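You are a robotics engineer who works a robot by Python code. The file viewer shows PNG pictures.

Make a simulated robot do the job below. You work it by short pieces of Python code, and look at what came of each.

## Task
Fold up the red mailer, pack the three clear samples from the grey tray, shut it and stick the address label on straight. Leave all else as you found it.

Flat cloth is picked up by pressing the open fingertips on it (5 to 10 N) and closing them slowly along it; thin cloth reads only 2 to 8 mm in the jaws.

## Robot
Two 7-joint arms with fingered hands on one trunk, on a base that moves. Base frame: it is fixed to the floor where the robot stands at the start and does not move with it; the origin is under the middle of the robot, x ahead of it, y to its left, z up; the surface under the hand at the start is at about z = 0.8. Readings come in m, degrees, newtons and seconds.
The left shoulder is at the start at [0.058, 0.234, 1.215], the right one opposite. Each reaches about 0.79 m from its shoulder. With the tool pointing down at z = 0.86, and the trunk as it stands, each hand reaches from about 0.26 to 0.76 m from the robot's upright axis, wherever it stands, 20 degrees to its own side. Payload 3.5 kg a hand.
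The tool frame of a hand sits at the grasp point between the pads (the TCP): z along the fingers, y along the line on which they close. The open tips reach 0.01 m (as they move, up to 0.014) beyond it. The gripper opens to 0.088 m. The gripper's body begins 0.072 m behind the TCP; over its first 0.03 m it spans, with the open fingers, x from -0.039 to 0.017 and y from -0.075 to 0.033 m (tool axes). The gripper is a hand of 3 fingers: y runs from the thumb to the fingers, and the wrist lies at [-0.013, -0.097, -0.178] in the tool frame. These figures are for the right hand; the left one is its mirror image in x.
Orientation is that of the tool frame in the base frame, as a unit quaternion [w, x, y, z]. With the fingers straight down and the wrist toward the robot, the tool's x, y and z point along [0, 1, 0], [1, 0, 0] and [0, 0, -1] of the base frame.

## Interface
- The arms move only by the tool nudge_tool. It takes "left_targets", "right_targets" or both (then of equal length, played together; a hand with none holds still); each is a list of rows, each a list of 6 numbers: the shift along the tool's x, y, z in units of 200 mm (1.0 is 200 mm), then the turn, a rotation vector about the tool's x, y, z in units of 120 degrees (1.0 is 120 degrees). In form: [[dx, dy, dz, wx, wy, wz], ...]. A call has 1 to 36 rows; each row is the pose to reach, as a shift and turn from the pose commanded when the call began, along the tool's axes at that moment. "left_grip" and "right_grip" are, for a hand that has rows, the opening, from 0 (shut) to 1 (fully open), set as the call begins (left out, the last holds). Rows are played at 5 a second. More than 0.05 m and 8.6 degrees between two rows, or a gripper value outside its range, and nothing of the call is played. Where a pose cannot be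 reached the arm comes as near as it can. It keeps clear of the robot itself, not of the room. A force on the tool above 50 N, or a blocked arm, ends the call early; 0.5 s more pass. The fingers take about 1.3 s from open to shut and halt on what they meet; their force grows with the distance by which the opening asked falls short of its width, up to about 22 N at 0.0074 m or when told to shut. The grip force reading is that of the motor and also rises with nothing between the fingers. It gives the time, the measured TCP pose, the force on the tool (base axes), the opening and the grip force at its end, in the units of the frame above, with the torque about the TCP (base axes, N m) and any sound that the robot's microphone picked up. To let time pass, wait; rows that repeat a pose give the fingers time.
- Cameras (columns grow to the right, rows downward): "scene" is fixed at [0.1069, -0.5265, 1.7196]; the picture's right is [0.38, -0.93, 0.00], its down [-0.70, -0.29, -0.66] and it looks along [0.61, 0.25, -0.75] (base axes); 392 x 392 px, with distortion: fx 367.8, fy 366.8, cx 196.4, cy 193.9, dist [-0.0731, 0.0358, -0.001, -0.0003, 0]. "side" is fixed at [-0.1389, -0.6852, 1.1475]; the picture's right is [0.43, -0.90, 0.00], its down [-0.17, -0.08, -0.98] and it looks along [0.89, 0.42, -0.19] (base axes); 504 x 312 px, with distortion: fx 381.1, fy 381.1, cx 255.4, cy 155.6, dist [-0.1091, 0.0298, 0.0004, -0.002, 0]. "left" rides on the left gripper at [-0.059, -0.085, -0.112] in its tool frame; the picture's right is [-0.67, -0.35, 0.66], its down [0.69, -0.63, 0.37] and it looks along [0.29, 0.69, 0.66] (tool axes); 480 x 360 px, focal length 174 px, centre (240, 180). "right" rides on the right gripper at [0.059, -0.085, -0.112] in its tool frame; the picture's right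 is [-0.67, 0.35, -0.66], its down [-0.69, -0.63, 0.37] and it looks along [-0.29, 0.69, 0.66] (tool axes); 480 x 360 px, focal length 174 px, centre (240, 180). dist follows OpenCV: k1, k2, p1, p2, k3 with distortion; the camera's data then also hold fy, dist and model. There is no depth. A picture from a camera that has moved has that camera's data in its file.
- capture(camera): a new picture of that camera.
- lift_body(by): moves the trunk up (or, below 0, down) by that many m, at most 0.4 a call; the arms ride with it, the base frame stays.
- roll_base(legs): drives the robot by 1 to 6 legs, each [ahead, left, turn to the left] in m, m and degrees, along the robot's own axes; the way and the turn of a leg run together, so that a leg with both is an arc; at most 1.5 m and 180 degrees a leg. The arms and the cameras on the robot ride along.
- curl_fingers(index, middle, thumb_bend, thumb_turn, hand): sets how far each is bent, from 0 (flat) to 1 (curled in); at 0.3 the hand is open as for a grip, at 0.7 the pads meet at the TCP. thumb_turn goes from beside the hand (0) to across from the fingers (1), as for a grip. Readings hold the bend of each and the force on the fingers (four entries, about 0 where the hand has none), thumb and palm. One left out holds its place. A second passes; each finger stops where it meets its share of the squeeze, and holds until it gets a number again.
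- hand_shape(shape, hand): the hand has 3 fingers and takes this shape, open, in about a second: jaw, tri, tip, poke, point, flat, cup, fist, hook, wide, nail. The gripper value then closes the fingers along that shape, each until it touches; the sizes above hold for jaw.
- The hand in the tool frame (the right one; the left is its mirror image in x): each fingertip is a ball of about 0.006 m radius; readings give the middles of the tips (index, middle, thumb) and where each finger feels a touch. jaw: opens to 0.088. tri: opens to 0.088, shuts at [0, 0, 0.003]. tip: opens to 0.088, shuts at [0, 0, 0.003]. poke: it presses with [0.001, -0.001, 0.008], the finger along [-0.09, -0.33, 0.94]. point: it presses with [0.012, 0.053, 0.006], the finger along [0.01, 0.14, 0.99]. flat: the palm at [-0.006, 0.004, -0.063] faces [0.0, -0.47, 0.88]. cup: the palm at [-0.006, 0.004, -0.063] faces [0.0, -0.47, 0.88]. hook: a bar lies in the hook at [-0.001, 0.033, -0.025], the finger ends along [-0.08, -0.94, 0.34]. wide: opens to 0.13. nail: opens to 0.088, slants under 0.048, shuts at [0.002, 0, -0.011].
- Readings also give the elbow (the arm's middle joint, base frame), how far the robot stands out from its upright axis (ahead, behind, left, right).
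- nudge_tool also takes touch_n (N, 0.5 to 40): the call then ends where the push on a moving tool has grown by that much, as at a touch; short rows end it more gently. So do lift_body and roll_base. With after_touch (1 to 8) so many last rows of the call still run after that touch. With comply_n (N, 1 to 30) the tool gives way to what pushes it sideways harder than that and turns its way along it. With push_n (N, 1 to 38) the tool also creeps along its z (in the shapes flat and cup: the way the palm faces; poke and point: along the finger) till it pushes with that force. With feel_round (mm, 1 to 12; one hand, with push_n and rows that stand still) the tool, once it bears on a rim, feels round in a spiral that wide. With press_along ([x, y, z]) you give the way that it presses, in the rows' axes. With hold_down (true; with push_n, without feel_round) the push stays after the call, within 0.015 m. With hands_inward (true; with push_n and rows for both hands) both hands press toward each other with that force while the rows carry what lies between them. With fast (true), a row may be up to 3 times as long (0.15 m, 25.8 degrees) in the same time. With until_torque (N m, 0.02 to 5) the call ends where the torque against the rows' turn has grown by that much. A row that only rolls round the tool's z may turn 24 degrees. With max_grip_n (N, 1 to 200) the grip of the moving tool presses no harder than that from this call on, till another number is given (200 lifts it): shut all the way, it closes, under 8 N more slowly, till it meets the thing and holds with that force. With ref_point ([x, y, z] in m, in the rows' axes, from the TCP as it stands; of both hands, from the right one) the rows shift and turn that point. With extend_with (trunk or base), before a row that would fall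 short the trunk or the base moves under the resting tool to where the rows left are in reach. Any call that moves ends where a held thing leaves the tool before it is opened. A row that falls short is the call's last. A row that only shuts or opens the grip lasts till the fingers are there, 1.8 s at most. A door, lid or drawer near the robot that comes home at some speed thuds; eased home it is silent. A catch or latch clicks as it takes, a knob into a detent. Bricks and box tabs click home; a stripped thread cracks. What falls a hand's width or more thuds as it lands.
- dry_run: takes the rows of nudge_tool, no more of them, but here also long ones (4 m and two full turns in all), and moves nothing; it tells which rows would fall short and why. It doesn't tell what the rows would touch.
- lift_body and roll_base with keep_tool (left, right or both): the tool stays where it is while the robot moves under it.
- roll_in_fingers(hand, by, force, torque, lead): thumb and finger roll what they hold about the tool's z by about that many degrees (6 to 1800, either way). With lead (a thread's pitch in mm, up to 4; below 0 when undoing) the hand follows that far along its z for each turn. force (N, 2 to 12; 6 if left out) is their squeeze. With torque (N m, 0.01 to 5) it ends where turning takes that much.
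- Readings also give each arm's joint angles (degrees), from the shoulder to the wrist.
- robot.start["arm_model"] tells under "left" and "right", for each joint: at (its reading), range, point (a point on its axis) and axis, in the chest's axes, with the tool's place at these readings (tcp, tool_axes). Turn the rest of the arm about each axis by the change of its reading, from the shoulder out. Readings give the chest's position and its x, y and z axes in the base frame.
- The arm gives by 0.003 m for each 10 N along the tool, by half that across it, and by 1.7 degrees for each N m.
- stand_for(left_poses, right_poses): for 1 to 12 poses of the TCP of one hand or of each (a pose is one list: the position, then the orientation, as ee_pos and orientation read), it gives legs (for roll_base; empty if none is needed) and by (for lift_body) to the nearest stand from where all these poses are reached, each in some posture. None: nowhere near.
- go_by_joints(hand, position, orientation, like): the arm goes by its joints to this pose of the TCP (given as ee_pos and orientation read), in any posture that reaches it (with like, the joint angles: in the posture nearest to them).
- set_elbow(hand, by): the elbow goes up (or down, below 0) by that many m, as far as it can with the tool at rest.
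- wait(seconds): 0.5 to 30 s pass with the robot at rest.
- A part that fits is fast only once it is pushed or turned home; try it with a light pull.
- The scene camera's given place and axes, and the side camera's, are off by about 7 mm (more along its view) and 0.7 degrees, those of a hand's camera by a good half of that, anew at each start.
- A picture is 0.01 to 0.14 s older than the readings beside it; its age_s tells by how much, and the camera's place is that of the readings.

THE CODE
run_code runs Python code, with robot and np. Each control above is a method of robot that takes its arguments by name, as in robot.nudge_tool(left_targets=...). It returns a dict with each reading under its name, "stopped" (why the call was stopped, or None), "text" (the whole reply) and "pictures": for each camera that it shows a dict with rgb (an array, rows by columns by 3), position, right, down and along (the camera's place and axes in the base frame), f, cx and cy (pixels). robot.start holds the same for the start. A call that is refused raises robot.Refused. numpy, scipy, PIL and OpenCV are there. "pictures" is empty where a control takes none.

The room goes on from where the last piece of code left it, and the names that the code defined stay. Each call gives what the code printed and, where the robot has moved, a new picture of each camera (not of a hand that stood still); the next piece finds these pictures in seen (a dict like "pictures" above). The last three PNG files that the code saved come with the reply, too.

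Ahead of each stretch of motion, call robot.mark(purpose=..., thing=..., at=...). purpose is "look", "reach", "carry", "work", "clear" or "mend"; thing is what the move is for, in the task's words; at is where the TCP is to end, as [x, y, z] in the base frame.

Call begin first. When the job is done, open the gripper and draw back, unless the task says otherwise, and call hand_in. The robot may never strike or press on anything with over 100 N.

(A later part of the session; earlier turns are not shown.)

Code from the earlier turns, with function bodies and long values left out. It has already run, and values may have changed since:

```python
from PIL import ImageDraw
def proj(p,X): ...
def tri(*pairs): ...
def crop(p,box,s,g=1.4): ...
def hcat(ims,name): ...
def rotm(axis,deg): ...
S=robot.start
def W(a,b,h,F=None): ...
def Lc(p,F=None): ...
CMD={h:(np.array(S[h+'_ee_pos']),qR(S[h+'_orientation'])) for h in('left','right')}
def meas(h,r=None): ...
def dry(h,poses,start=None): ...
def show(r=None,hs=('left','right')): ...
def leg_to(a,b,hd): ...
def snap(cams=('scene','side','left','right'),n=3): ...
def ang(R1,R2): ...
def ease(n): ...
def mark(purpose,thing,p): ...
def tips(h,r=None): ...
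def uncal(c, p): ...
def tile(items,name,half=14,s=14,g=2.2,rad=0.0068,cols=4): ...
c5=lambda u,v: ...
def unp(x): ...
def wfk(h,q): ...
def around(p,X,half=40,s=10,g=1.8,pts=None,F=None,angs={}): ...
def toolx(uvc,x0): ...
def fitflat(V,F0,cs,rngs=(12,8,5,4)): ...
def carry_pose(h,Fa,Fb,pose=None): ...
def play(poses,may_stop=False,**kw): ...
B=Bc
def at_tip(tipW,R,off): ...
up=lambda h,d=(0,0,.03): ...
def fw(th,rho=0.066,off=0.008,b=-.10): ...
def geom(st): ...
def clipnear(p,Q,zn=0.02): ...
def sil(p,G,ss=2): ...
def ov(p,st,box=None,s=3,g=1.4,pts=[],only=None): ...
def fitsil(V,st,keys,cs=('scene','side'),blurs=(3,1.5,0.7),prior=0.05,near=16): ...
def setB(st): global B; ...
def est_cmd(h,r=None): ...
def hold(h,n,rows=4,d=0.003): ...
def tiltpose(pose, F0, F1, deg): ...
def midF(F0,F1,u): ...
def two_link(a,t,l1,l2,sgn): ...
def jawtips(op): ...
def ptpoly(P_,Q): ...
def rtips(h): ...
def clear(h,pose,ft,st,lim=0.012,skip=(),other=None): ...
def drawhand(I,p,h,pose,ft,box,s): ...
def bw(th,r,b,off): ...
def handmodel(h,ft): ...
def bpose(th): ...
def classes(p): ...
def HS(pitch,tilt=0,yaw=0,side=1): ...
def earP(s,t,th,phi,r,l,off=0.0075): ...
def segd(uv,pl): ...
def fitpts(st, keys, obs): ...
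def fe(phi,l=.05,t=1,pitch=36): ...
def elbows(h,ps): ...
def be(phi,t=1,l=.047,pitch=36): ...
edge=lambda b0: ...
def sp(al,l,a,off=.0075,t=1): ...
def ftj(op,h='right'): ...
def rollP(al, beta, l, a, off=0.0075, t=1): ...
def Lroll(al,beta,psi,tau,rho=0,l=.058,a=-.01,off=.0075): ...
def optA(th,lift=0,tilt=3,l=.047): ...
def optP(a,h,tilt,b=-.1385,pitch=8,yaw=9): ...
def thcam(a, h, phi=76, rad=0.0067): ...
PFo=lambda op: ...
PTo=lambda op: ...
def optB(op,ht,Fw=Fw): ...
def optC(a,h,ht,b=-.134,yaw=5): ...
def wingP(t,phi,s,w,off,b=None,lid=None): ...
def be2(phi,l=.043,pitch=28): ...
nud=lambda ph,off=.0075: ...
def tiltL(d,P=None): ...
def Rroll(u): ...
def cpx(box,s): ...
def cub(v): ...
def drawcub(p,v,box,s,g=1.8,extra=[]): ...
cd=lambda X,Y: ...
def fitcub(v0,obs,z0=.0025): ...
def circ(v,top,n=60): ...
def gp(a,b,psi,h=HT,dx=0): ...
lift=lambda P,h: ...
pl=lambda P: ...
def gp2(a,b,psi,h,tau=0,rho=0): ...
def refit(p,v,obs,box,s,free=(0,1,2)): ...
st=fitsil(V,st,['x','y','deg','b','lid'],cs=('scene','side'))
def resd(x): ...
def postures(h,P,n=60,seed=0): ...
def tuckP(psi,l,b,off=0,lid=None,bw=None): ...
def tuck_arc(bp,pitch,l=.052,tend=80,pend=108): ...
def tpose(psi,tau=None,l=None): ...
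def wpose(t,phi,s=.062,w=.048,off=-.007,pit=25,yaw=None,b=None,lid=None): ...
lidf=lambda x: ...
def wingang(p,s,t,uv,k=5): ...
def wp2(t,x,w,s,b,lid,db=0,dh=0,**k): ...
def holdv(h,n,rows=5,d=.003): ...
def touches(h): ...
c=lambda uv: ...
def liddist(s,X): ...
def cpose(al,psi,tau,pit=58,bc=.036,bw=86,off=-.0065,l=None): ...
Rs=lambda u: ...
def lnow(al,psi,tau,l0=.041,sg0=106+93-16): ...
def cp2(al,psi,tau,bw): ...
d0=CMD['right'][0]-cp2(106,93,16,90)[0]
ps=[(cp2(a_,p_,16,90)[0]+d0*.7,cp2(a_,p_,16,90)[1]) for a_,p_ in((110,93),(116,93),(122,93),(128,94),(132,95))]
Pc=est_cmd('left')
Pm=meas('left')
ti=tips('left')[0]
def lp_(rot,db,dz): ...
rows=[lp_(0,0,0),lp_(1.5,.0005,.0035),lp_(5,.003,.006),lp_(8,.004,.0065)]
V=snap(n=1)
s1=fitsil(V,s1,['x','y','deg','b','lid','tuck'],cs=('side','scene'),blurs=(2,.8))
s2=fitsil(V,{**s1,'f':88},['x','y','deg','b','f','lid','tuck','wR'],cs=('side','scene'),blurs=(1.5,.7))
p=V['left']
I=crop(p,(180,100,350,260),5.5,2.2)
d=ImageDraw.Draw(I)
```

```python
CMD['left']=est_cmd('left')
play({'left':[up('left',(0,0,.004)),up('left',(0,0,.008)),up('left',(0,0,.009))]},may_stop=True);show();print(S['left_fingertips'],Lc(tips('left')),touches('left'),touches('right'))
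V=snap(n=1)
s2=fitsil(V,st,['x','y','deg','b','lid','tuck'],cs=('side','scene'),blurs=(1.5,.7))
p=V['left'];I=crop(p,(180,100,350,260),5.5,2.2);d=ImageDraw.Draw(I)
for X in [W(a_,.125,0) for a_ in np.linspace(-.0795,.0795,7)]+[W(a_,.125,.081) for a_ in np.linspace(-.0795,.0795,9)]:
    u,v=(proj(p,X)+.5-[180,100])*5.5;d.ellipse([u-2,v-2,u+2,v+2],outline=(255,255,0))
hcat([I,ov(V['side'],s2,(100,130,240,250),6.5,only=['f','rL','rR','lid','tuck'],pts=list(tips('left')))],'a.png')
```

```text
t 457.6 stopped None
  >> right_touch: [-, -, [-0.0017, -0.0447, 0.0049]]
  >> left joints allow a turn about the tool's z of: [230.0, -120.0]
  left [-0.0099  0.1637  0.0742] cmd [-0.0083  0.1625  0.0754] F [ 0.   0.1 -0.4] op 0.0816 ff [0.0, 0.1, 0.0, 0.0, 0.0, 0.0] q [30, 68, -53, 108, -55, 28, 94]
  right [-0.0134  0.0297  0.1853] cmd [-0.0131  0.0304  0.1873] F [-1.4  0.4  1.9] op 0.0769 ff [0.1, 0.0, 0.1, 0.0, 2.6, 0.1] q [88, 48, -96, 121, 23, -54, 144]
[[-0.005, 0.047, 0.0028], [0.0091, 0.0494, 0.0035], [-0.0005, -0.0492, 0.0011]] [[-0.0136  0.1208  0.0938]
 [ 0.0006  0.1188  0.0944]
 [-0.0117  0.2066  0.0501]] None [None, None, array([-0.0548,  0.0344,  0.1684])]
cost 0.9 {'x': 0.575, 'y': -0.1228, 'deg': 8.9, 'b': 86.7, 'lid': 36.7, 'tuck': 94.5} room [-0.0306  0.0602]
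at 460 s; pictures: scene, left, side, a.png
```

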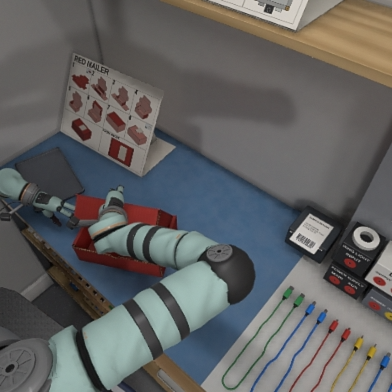

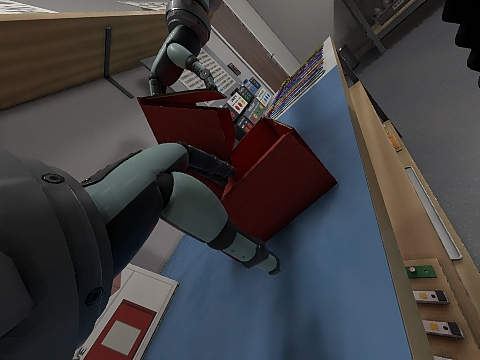

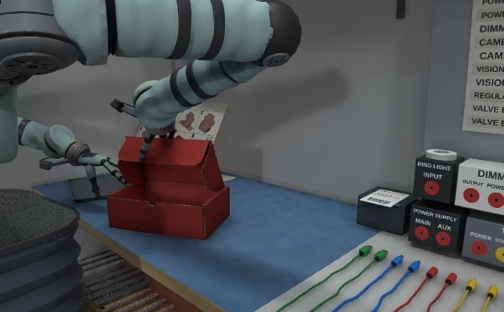

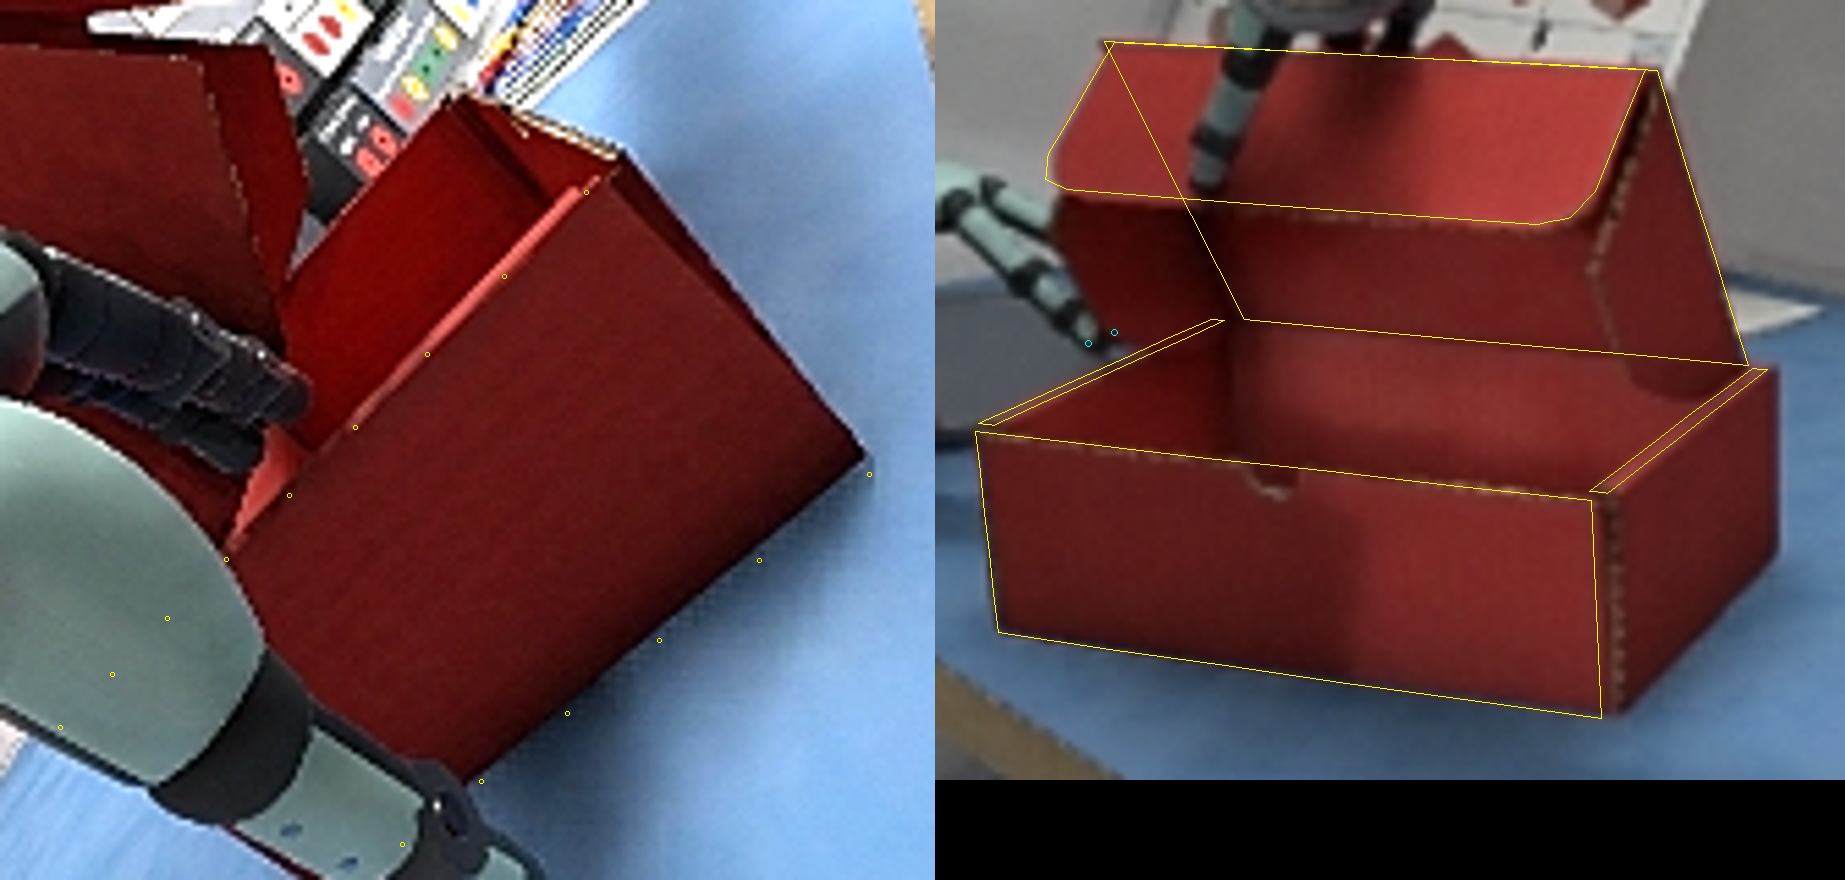

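```python
st.update({k:s2[k] for k in('x','y','deg','b','lid','tuck')});st['y']-=.002;setB(st)
CMD['left']=meas('left')
mark('work','hold the red mailer down',up('left',(0,0,-.012))[0])
play({'left':[up('left',(0,-.001,-.005)),up('left',(0,-.001,-.009))]},may_stop=True);print(Lc(tips('left')),touches('left'))
holdv('left',16);show();print(S['left_fingertips'],Lc(tips('left')),touches('left'),touches('right'))
V=snap(n=1)
hcat([crop(V['left'],(180,100,350,260),5,2.2),ov(V['right'],st,(20,100,380,360),3,only=['tuck','f','rL'],pts=list(tips('right')))],'a.png')
print(Lc(tuckP(st['tuck'],0,0)),Lc(tuckP(st['tuck'],.072,0)),Lc(tips('right')))
```

```text
[[-0.0113  0.1185  0.0844]
 [ 0.0035  0.1165  0.0843]
 [-0.0085  0.206   0.0389]] [None, array([0.004 , 0.1151, 0.081 ]), None]
t 463.7 stopped None
  >> left_mean force: [0.3, 1.67, 13.28]
  >> left_still pressing with: 16
  >> left_touch: [[-0.0051, 0.051, 0.0046], [0.0089, 0.0505, 0.0038], -]
  >> right_mean force: [-0.84, 0.13, 2.02]
  >> right_touch: [-, -, [-0.0016, -0.0444, 0.0047]]
  >> left joints allow a turn about the tool's z of: [230.0, -160.0]
  left [-0.0071  0.164   0.0586] cmd [-0.007   0.163   0.0545] F [ 0.   0.2 15.6] op 0.0815 ff [7.4, 8.3, 0.1, 0.0, 0.0, 0.0] q [28, 65, -51, 105, -54, 30, 88]
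  right [-0.0128  0.0319  0.1852] cmd [-0.0121  0.0324  0.1873] F [-0.9 -0.1  3. ] op 0.0769 ff [0.0, 0.0, 0.0, 0.1, 2.0, 0.1] q [88, 47, -96, 121, 23, -54, 144]
[[-0.0056, 0.0518, 0.0011], [0.0089, 0.0545, 0.002], [-0.0005, -0.0492, 0.0011]] [[-0.0118  0.1182  0.083 ]
 [ 0.0028  0.1158  0.0837]
 [-0.0085  0.2063  0.0335]] [array([-0.0112,  0.1172,  0.0796]), array([0.0028, 0.1184, 0.0802]), None] [None, None, array([-0.0541,  0.0368,  0.1687])]
[-0.0016  0.      0.2092] [-0.0584  0.      0.165 ] [[ 0.0339  0.0333  0.1982]
 [ 0.0368  0.0221  0.1906]
 [-0.0572  0.0368  0.1722]]
at 466 s; pictures: scene, left, side, a.png
```

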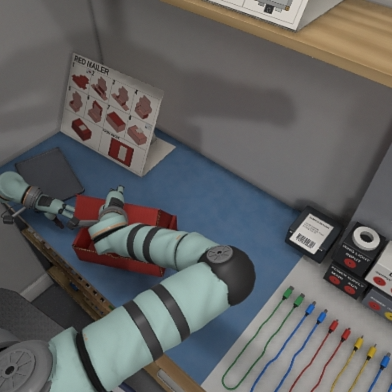

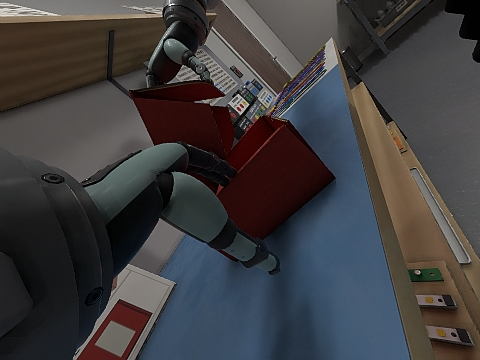

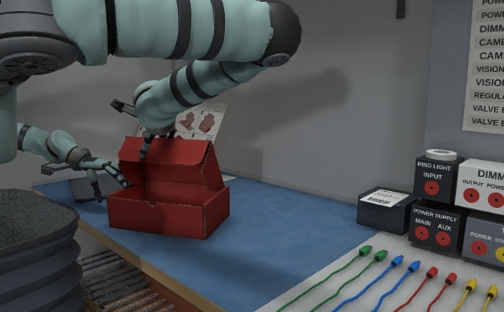

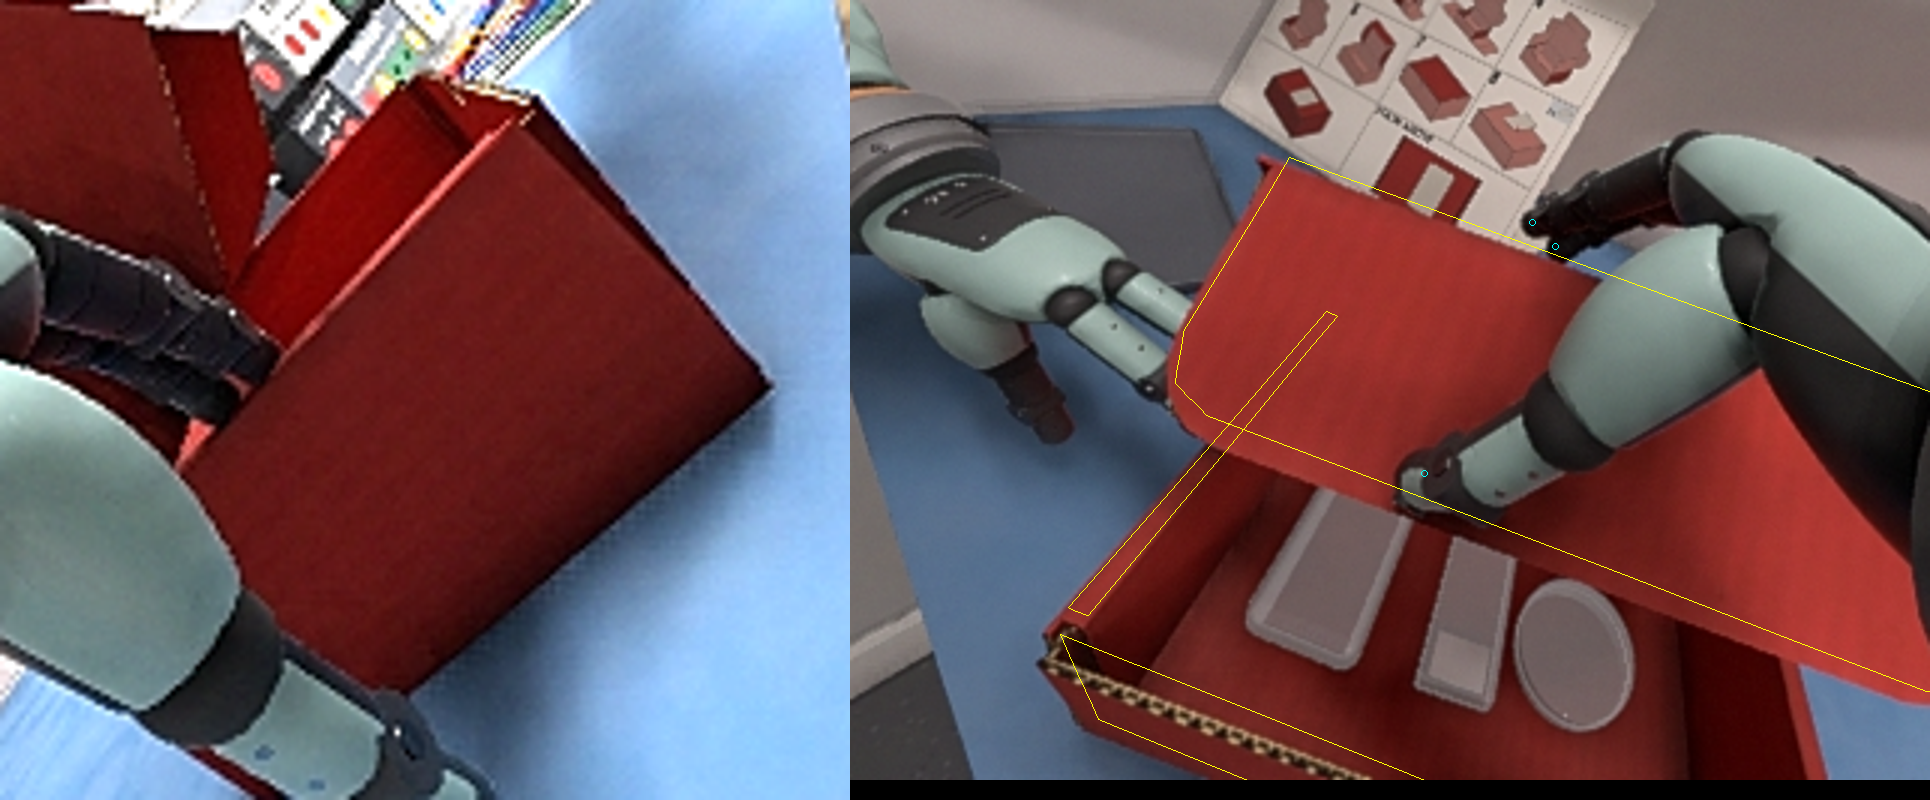

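```python
from scipy.optimize import brentq
CMD['right']=meas('right');ft=np.array(S['right_fingertips']);print(ft)
TH=ft[2].copy();MD=np.array([-.009,.05,.003])
Rr=B.R.T@CMD['right'][1];print('hand in box',Rr.round(2))
def corner(al,psi,l,bw=86.5,bc=.0368,gap=.0065,off=-.0055,tau=None,yw=-3):
    T=tuckP(psi,l,bc,off,lid=al-bw,bw=bw);s_={**st,'b':bw,'lid':al-bw}
    f=lambda t:at_tip(T,rotm([0,0,1],yw)@HS(58,-t,0,1),TH)
    if tau is None: tau=brentq(lambda t:-liddist(s_,f(t)[0]+f(t)[1]@MD)-gap,-40,45)
    return f(tau),tau
Q0=corner(123.4,94.5,.0666,tau=16,yw=-5.1)[0];print((CMD['right'][0]-Q0[0])@B.R,ang(CMD['right'][1],Q0[1]))
ps=[corner(123.4,95,.0655,tau=11,yw=-5)[0],corner(123.4,95,.0645,tau=4,yw=-4.5)[0],corner(123.4,95,.0635,tau=-2.5,yw=-4)[0]]
for q in((124,95,.0625),(127,96,.058),(130,96,.053),(133,97,.049),(136,97,.046),(138,97,.045)):
    P,t=corner(*q);ps.append(P);print(q,round(t,1),Lc(P[0]+P[1]@TH),Lc(P[0]+P[1]@MD),clear('right',P,ftj(.085),{**st,'lid':q[0]-86.5,'tuck':q[1]},.008,other=(meas('left'),rtips('left'))))
print([round(ang(a[1],b[1]),1) for a,b in zip([CMD['right']]+ps,ps)],dry('right',ps)['text'][:60])
```

```text
[[ 0.0048  0.0482  0.0029]
 [-0.0089  0.0499  0.0042]
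 [ 0.0004 -0.0465  0.0009]]
hand in box [[-0.07  0.96  0.27]
 [ 0.86 -0.09  0.51]
 [ 0.51  0.27 -0.81]]
[ 0.00013174 -0.00011528 -0.00074898] 0.5384038634624161
(124, 95, 0.0625) -5.9 [-0.0547  0.0368  0.1732] [0.0401 0.025  0.1565] {'indextip/lid': 3, 'middletip/lid': -2, 'thumbtip/tuck': -2}
(127, 96, 0.058) -6.7 [-0.0555  0.0368  0.168 ] [0.0391 0.025  0.1501] {'indextip/lid': 3, 'middletip/lid': -2, 'thumbtip/tuck': -2}
(130, 96, 0.053) -7.5 [-0.0565  0.0368  0.1642] [0.0378 0.025  0.1448] {'indextip/lid': 4, 'middletip/lid': -2, 'thumbtip/tuck': -2}
(133, 97, 0.049) -7.5 [-0.0575  0.0368  0.1591] [0.0368 0.025  0.1398] {'indextip/lid': 4, 'middletip/lid': -1, 'thumbtip/tuck': -2}
(136, 97, 0.046) -6.7 [-0.0597  0.0368  0.1539] [0.0349 0.025  0.1361] {'indextip/lid': 4, 'middletip/lid': -1, 'thumbtip/tuck': -1}
(138, 97, 0.045) -5.4 [-0.0616  0.0368  0.1497] [0.0333 0.025  0.1339] {'indextip/lid': 4, 'middletip/lid': -1, 'thumbtip/tuck': -1}
[np.float64(4.5), np.float64(7.0), np.float64(6.5), np.float64(3.6), np.float64(0.7), np.float64(0.9), np.float64(0.0), np.float64(0.8), np.float64(1.3)] every row is in reach
right fingertips at the last pose, as
at 468 s; pictures: scene, side
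```

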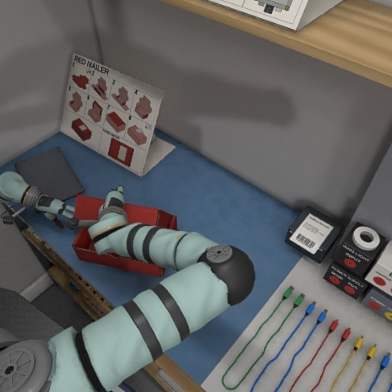

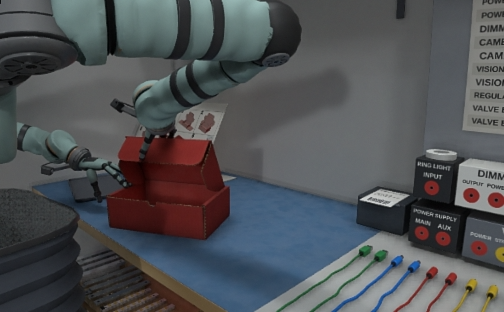

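```python
mark('work','shut the lid of the red mailer',corner(160,102,.045)[0][0])
r=play({'right':ps},touch_n=11);show();print(Lc(tips('right')),touches('right'),touches('left'))
V=snap(n=1)
s1=fitsil(V,{**st,'lid':50,'tuck':97},['x','y','deg','b','lid','tuck'],cs=('side','scene'),blurs=(2,.8))
hcat([ov(V['side'],s1,(100,120,240,250),6.5,only=['lid','tuck','f'],pts=list(tips('right'))),ov(V['right'],s1,(20,60,380,360),2.8,only=['tuck','f'],pts=list(tips('right')))],'a.png')
hcat([crop(V['scene'],(55,170,195,300),6),crop(V['left'],(120,50,350,230),4.5,1.8)],'b.png')
```

```text
t 471.9 stopped stopped in row 9 (right hand): the force on the tool changed by as much as was asked; the commanded pose now lies on the row's line, as far along as the tool got
  >> left_still pressing with: 16
  >> left_touch: [[-0.0055, 0.0458, 0.0049], [0.0098, 0.0502, 0.005], -]
  >> right_touch: [[0.0039, 0.0431, 0.0056], [-0.0109, 0.0488, 0.0039], [-0.0008, -0.0429, 0.0027]]
  >> right joints allow a turn about the tool's z of: [110.0, -360.0]
  >> stopped in row 9 (right hand): the force on the tool changed by as much as was asked; the commanded pose now lies on the row's line, as far along as the tool got
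  left [-0.0067  0.1636  0.0618] cmd [-0.007   0.163   0.0545] F [-1.1 -2.  14.6] op 0.0808 ff [11.9, 8.7, 0.1, 0.1, 0.0, 0.1] q [29, 65, -51, 105, -54, 30, 89]
  right [-0.0114  0.0338  0.1547] cmd [-0.0114  0.0338  0.1547] F [1.7 1.  4.6] op 0.0769 ff [0.5, 5.5, 0.1, 0.0, 2.5, 0.4] q [102, 42, -109, 108, 50, -29, 128]
[[ 0.0351  0.0377  0.1503]
 [ 0.0395  0.0251  0.1436]
 [-0.0588  0.0377  0.1592]] [array([0.0314, 0.0381, 0.1477]), array([0.0358, 0.0244, 0.1409]), array([-0.0543,  0.0366,  0.1562])] [array([-0.0114,  0.1211,  0.0798]), array([0.004 , 0.1176, 0.0819]), None]
cost 2.0 {'x': 0.5749, 'y': -0.1205, 'deg': 9.9, 'b': 82.9, 'lid': 42.6, 'tuck': 98.6} room [-0.0313  0.0623]
at 474 s; pictures: scene, right, side, a.png, b.png
```

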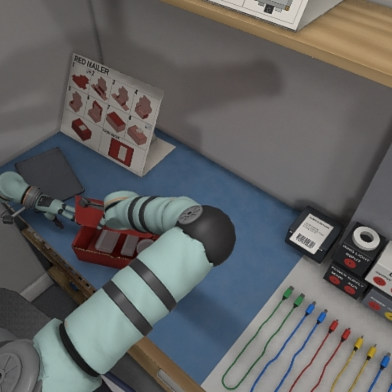

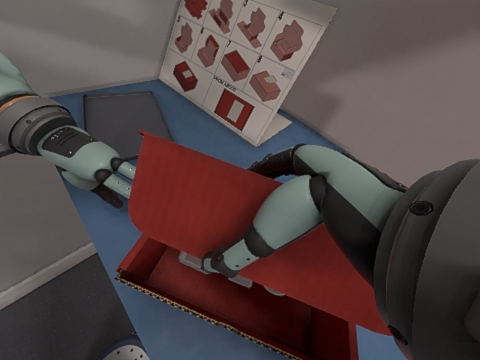

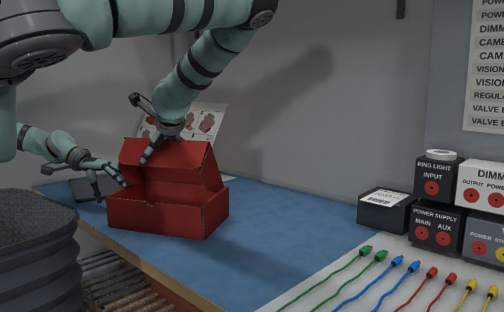

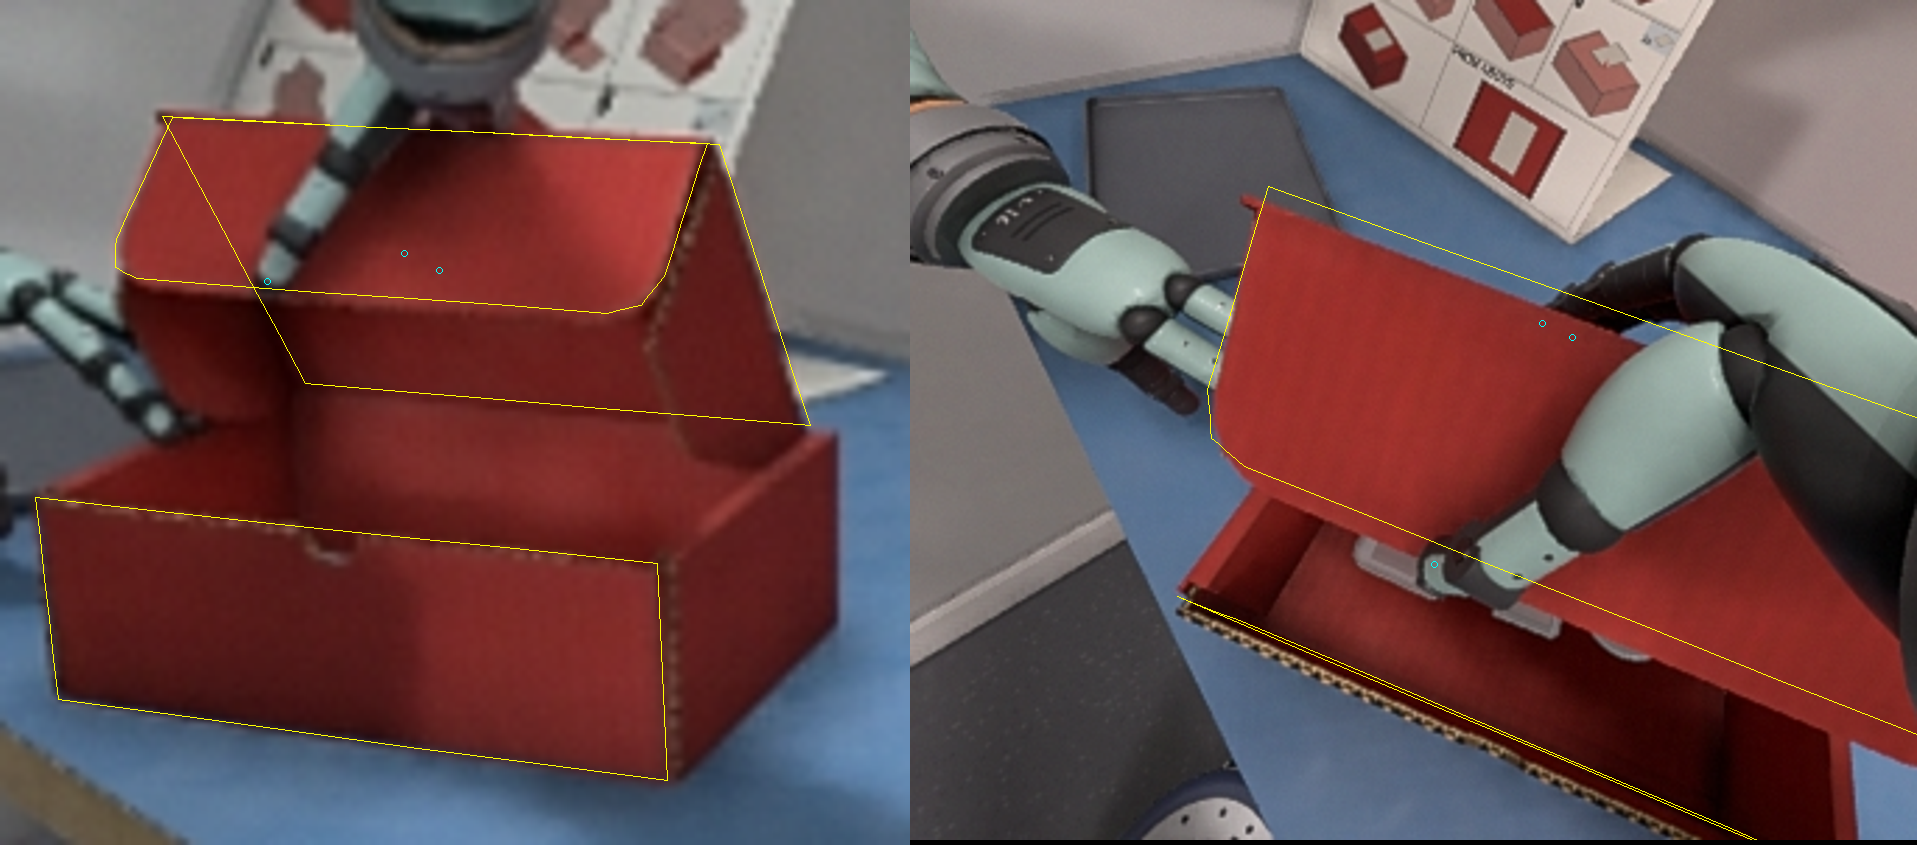

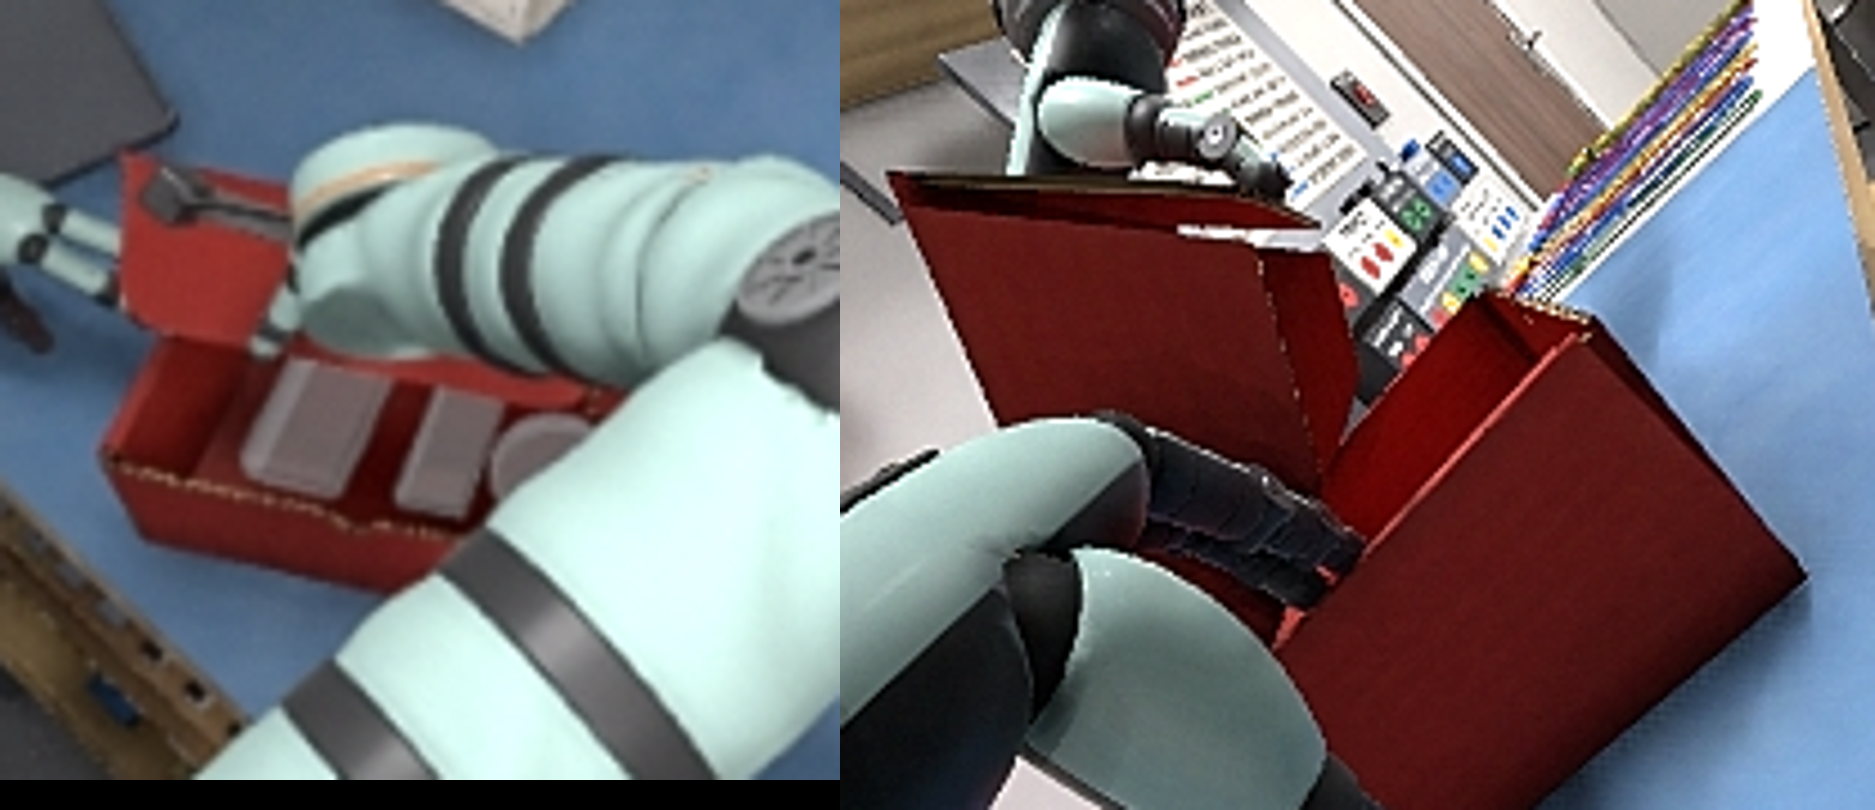

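```python
Bp=B;st.update(x=.5749,y=-.1222,deg=9.6,b=85,lid=40.4,tuck=98.6);setB(st)
Pc=est_cmd('right');Pm=meas('right');ft=np.array(S['right_fingertips']);print(ft,Lc(tips('right')))
mt=tips('right')[1];nl=B.v([np.sin(np.radians(125.5)),0,-np.cos(np.radians(125.5))]);axb=B.v([0,1,0])
def rp_(rot,back,sl=0):
    Rr=rotm(axb,rot);return (mt+Rr@(Pm[0]-mt)+nl*back+B.v([np.cos(np.radians(125.5)),0,np.sin(np.radians(125.5))])*-sl,Rr@Pm[1])
rows=[rp_(1,.001),rp_(3.5,.002,.001),rp_(6.5,.002,.002),rp_(9.5,.002,.003),rp_(11.5,.002,.004)]
C=Lc(tuckP(98.6,0,0));dT=np.array([np.cos(np.radians(224)),0,np.sin(np.radians(224))])
for P in [Pm]+rows:
    t=Lc(P[0]+P[1]@ft[2])-C;print((t@dT).round(4),(t@np.array([dT[2],0,-dT[0]])).round(4),clear('right',P,ft,st,.01))
```

```text
[[ 0.0053  0.0465  0.003 ]
 [-0.0085  0.0521  0.0018]
 [ 0.0013 -0.0477  0.0011]] [[ 0.0353  0.0347  0.1503]
 [ 0.0395  0.0221  0.1436]
 [-0.0586  0.036   0.1592]]
0.0719 0.0044 {'palm/lid': -1, 'indextip/lid': -7, 'middle/lid': 2, 'middletip/lid': -7, 'palm/tuck': 1, 'thumbtip/tuck': -4, 'middle/tuck': 10}
0.0695 0.0053 {'palm/lid': 1, 'indextip/lid': -7, 'middle/lid': 4, 'middletip/lid': -7, 'palm/tuck': 1, 'thumbtip/tuck': -3}
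0.0652 0.0066 {'palm/lid': 2, 'indextip/lid': -5, 'middle/lid': 8, 'middletip/lid': -6, 'palm/tuck': 2, 'thumbtip/tuck': -1}
0.0609 0.0083 {'palm/lid': 5, 'indextip/lid': -5, 'middletip/lid': -6, 'palm/tuck': 5, 'thumbtip/tuck': 0}
0.0565 0.0099 {'palm/lid': 8, 'indextip/lid': -5, 'middletip/lid': -6, 'palm/tuck': 8, 'thumbtip/tuck': 2}
0.0536 0.0105 {'palm/lid': 10, 'indextip/lid': -4, 'middletip/lid': -6, 'palm/tuck': 10, 'thumbtip/tuck': 3}
at 474 s; pictures: none, as the robot has not moved
```

```python
CMD['right']=Pc
mark('mend','tuck flap, thumb further onto it',rows[-1][0])
play({'right':rows},may_stop=True);show();print(Lc(tips('right')),touches('right'),touches('left'))
V=snap(n=1)
hcat([ov(V['side'],st,(100,120,240,250),6.5,only=['lid','tuck','f'],pts=list(tips('right'))),ov(V['right'],st,(20,60,380,360),2.8,only=['tuck','f'],pts=list(tips('right')))],'a.png')
```

```text
t 476.8 stopped None
  >> left_still pressing with: 16
  >> left_touch: [[-0.0053, 0.0475, 0.0051], [0.0106, 0.0496, 0.0054], -]
  >> right_touch: [-, [-0.012, 0.0473, 0.0092], [-0.0028, -0.0455, 0.0029]]
  >> right joints allow a turn about the tool's z of: [0.0, -130.0]
  left [-0.007   0.1611  0.059 ] cmd [-0.0053  0.1605  0.0545] F [-1.1 -1.5 16.2] op 0.0809 ff [12.5, 4.7, 0.1, 0.0, 0.1, 0.0] q [28, 65, -51, 105, -54, 30, 89]
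  right [0.0007 0.0319 0.1646] cmd [-0.0041  0.0314  0.1625] F [2.5 1.  3.4] op 0.0768 ff [0.0, 5.4, 0.0, 0.1, 2.4, 0.1] q [130, 19, -146, 98, 75, 14, 117]
[[ 0.05    0.0344  0.1503]
 [ 0.0425  0.0236  0.143 ]
 [-0.048   0.0349  0.1776]] [None, array([0.0413, 0.0238, 0.1371]), array([-0.0438,  0.0339,  0.1744])] [array([-0.012 ,  0.1172,  0.0778]), array([0.0039, 0.1154, 0.0787]), None]
at 479 s; pictures: scene, right, side, a.png
```

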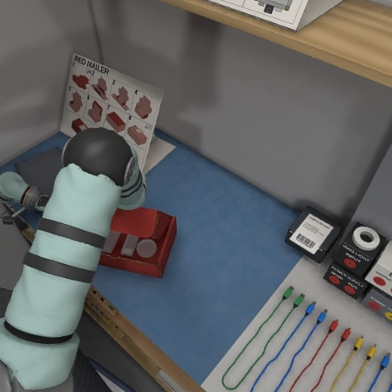

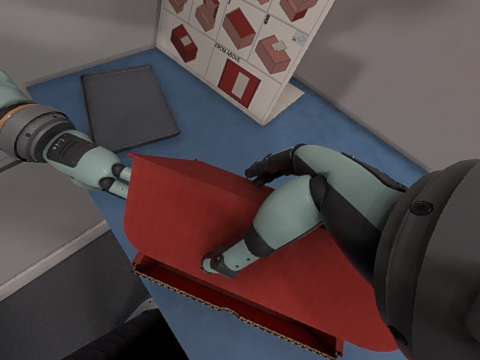

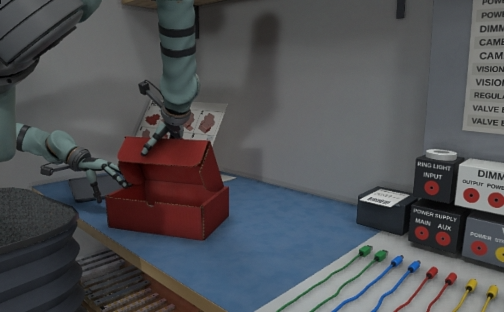

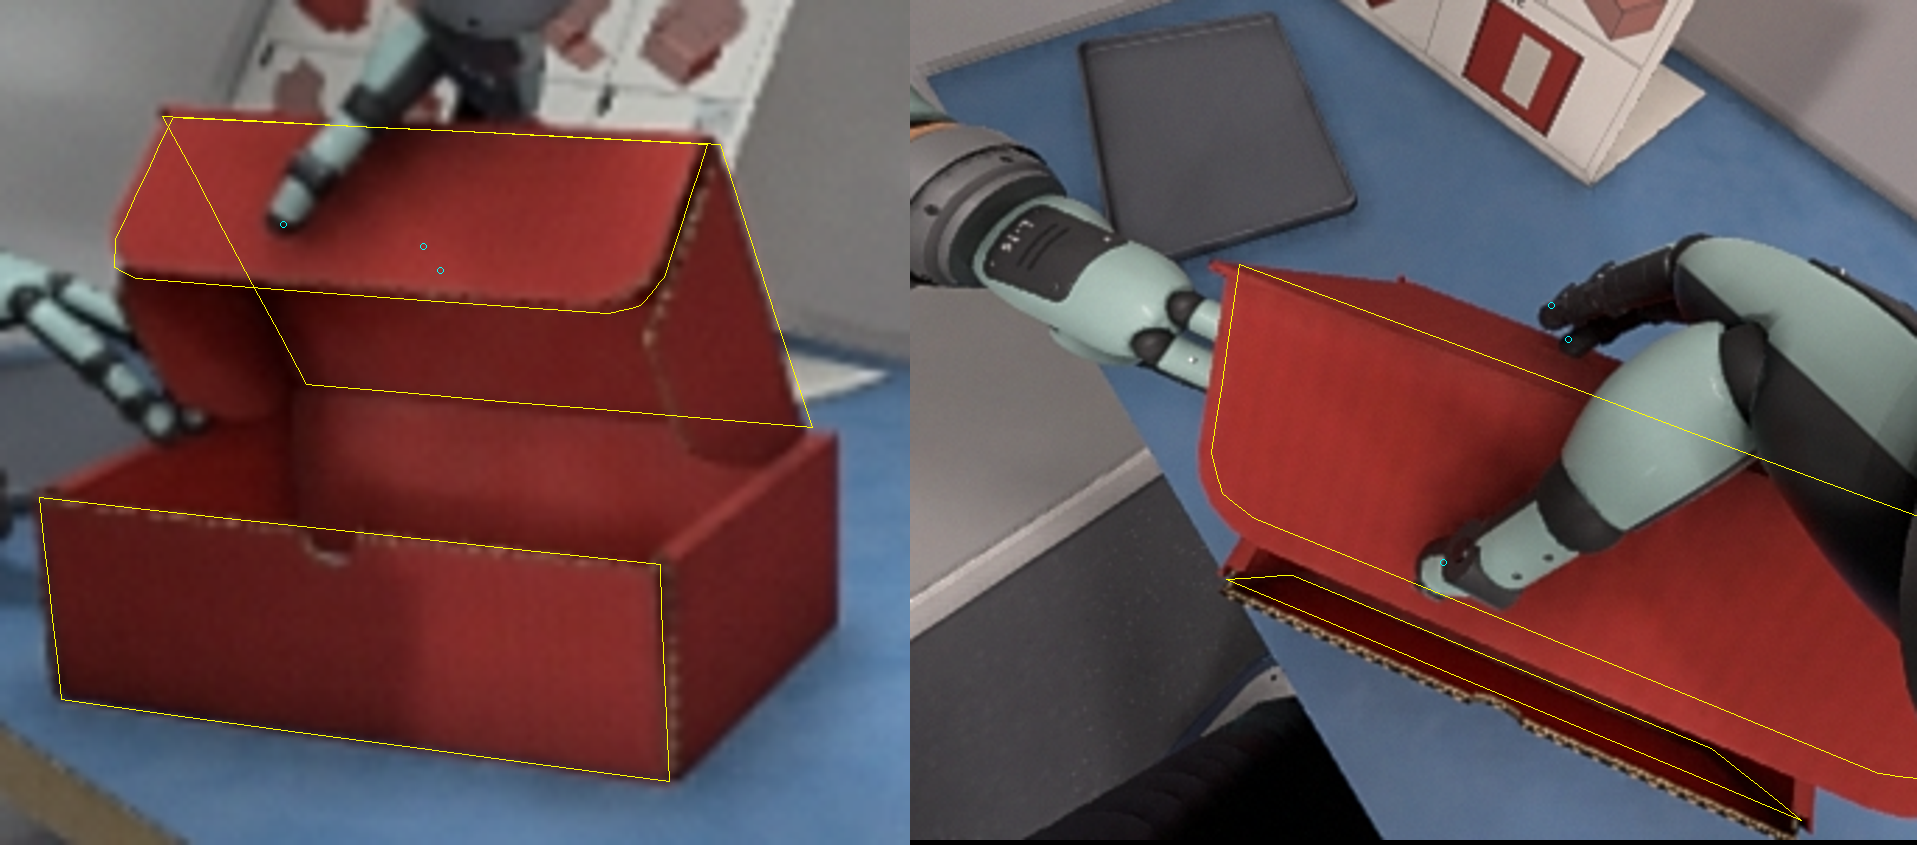

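```python
Pm=meas('left');CMD['left']=est_cmd('left')
rows=[(Pm[0]+B.v(d),Pm[1]) for d in([0,0,.002],[0,0,.007],[0,.003,.012],[0,.010,.018],[0,.020,.022])]
mark('clear','left wall of the red mailer',rows[-1][0])
play({'left':rows},may_stop=True);show();print(Lc(tips('left')),Lc(tips('right')),touches('right'),touches('left'))
V=snap(n=2)
s1=fitsil(V,{**st,'tuck':93},['x','y','deg','b','lid','tuck'],cs=('side','scene'),blurs=(2,.8))
hcat([ov(V['side'],s1,(100,120,240,250),6.5,only=['lid','tuck','f'],pts=list(tips('right'))),crop(V['left'],(120,50,350,230),4.5,1.8)],'a.png')
```

```text
t 481.7 stopped None
  >> right_touch: [-, [-0.0123, 0.0482, 0.0066], [-0.0012, -0.0437, 0.0024]]
  >> left joints allow a turn about the tool's z of: [230.0, -120.0]
  left [-0.0044  0.1806  0.0805] cmd [-0.007   0.1811  0.081 ] F [ 0.3 -0.5 -0.2] op 0.0813 ff [0.1, 0.0, 0.1, 0.1, 0.0, 0.0] q [28, 70, -50, 108, -53, 30, 90]
  right [-0.0027  0.0321  0.1645] cmd [-0.0041  0.0314  0.1625] F [-0.9 -0.5  3.4] op 0.077 ff [0.0, 1.2, 0.0, 0.0, 2.9, 0.1] q [130, 18, -146, 98, 75, 14, 118]
[[-0.0096  0.136   0.1016]
 [ 0.0054  0.1348  0.102 ]
 [-0.0053  0.2235  0.0564]] [[ 0.0464  0.0344  0.1499]
 [ 0.0429  0.0227  0.1408]
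 [-0.0482  0.0367  0.1786]] [None, array([0.039 , 0.0221, 0.1384]), array([-0.045 ,  0.0352,  0.1752])] None
cost 0.7 {'x': 0.5728, 'y': -0.122, 'deg': 9.1, 'b': 86.3, 'lid': 37.8, 'tuck': 94.5} room [-0.0328  0.0603]
at 486 s; pictures: scene, left, side, a.png
```

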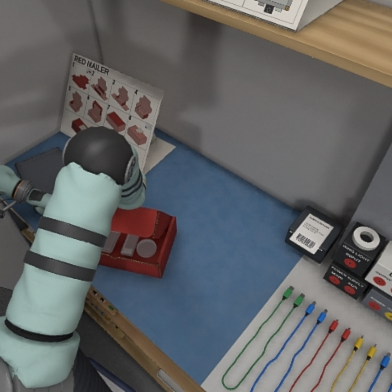

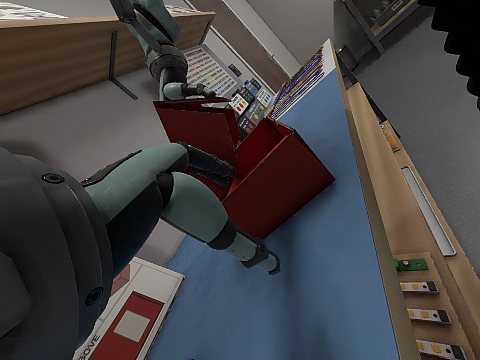

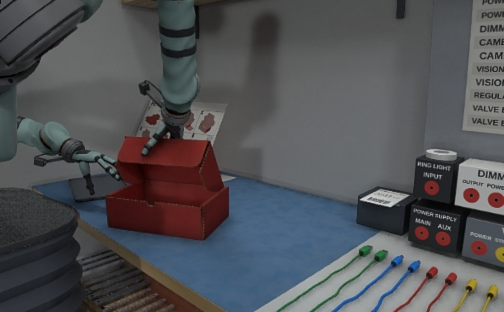

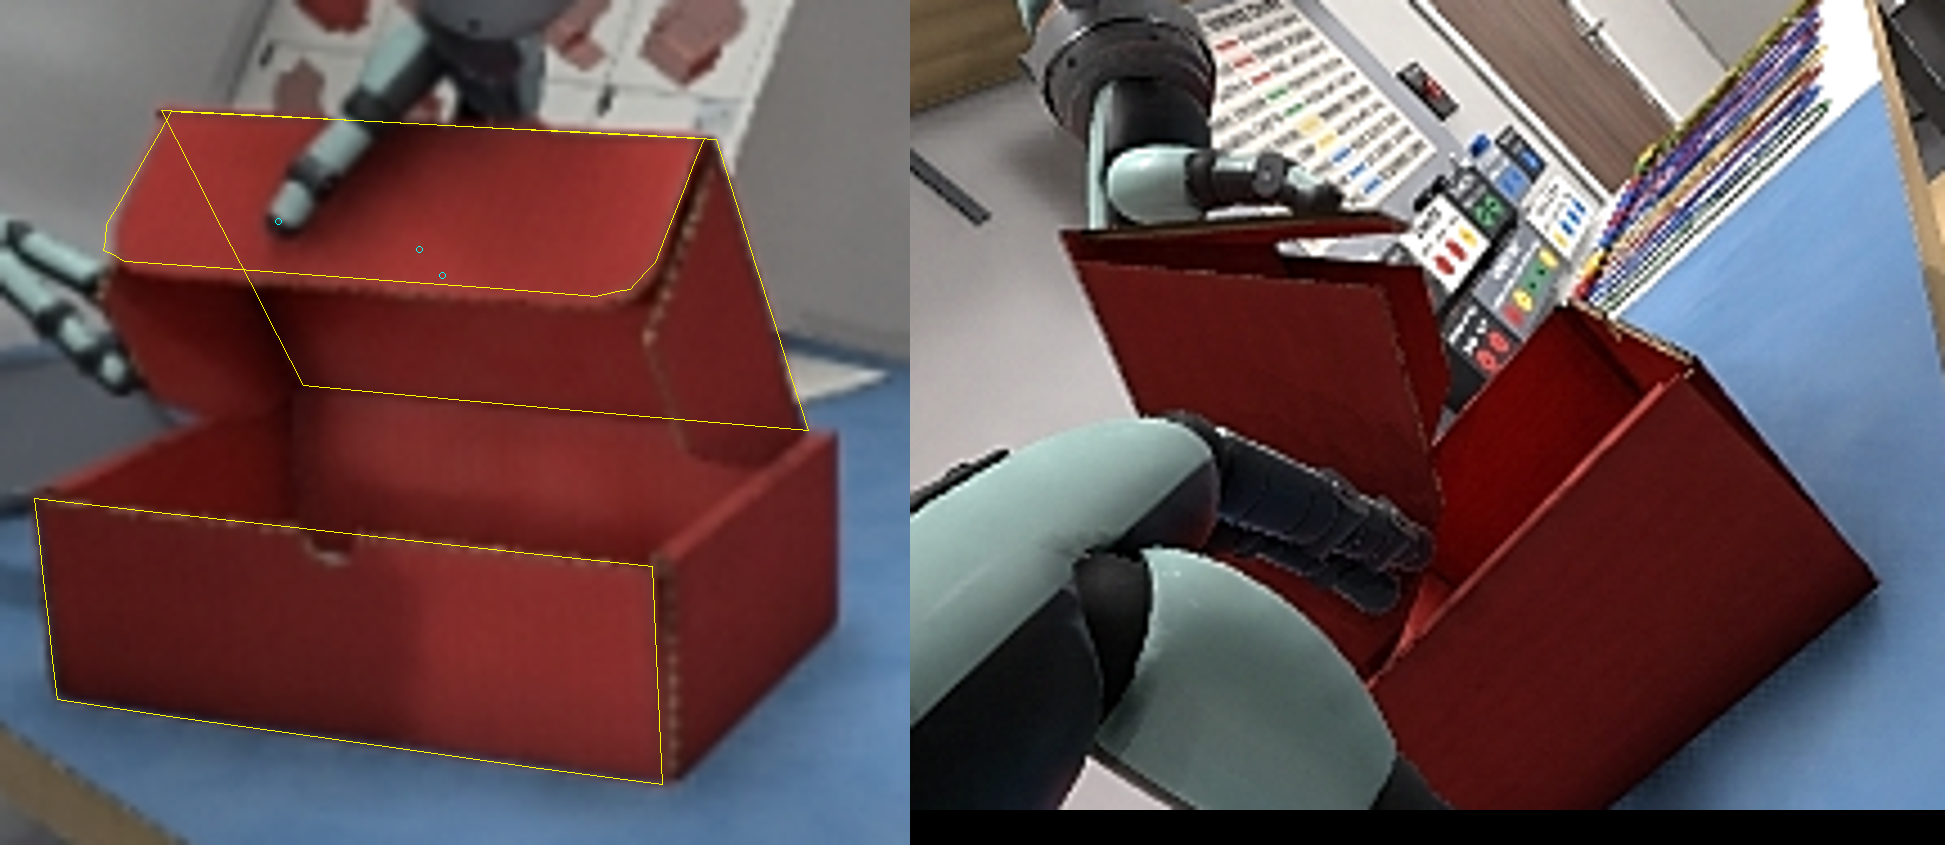

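```python
st.update({k:s1[k] for k in('x','y','deg','b','lid','tuck')});st['tuck']=97;setB(st)
u=np.array([103,292])/6.5+[100,120]-.5;print(wingang(V['side'],st,1,u),wingang(V['left'],st,1,np.array([1380-910,288])/4.5+[120,50]-.5))
print(Lc(tri((V['side'],u),(V['left'],np.array([1380-910,288])/4.5+[120,50]-.5))[0]),Lc(geom({**st,'wL':86})['wL']))
hcat([crop(V['side'],(108,155,160,205),18,2.0),ov(V['side'],{**st,'wL':86},(108,155,160,205),18,2.0,only=['wL','rL','iL'])],'a.png')
hcat([crop(V['left'],(200,140,260,210),13,2.6),ov(V['left'],{**st,'wL':86},(200,140,260,210),13,2.6,only=['wL','rL'])],'b.png')
```

```text
(np.float64(0.8189426363819179), np.float64(88.5)) (np.float64(3.0936716269015827), np.float64(102.0))
[-0.046   0.1119  0.1475] [[ 0.0834  0.1125  0.081 ]
 [ 0.0652  0.1138  0.0759]
 [ 0.043   0.115   0.0766]
 [ 0.0172  0.1162  0.0845]
 [-0.0117  0.1173  0.0988]
 [-0.0431  0.1173  0.1452]
 [ 0.0014  0.1125  0.2024]]
at 486 s; pictures: a.png, b.png
```

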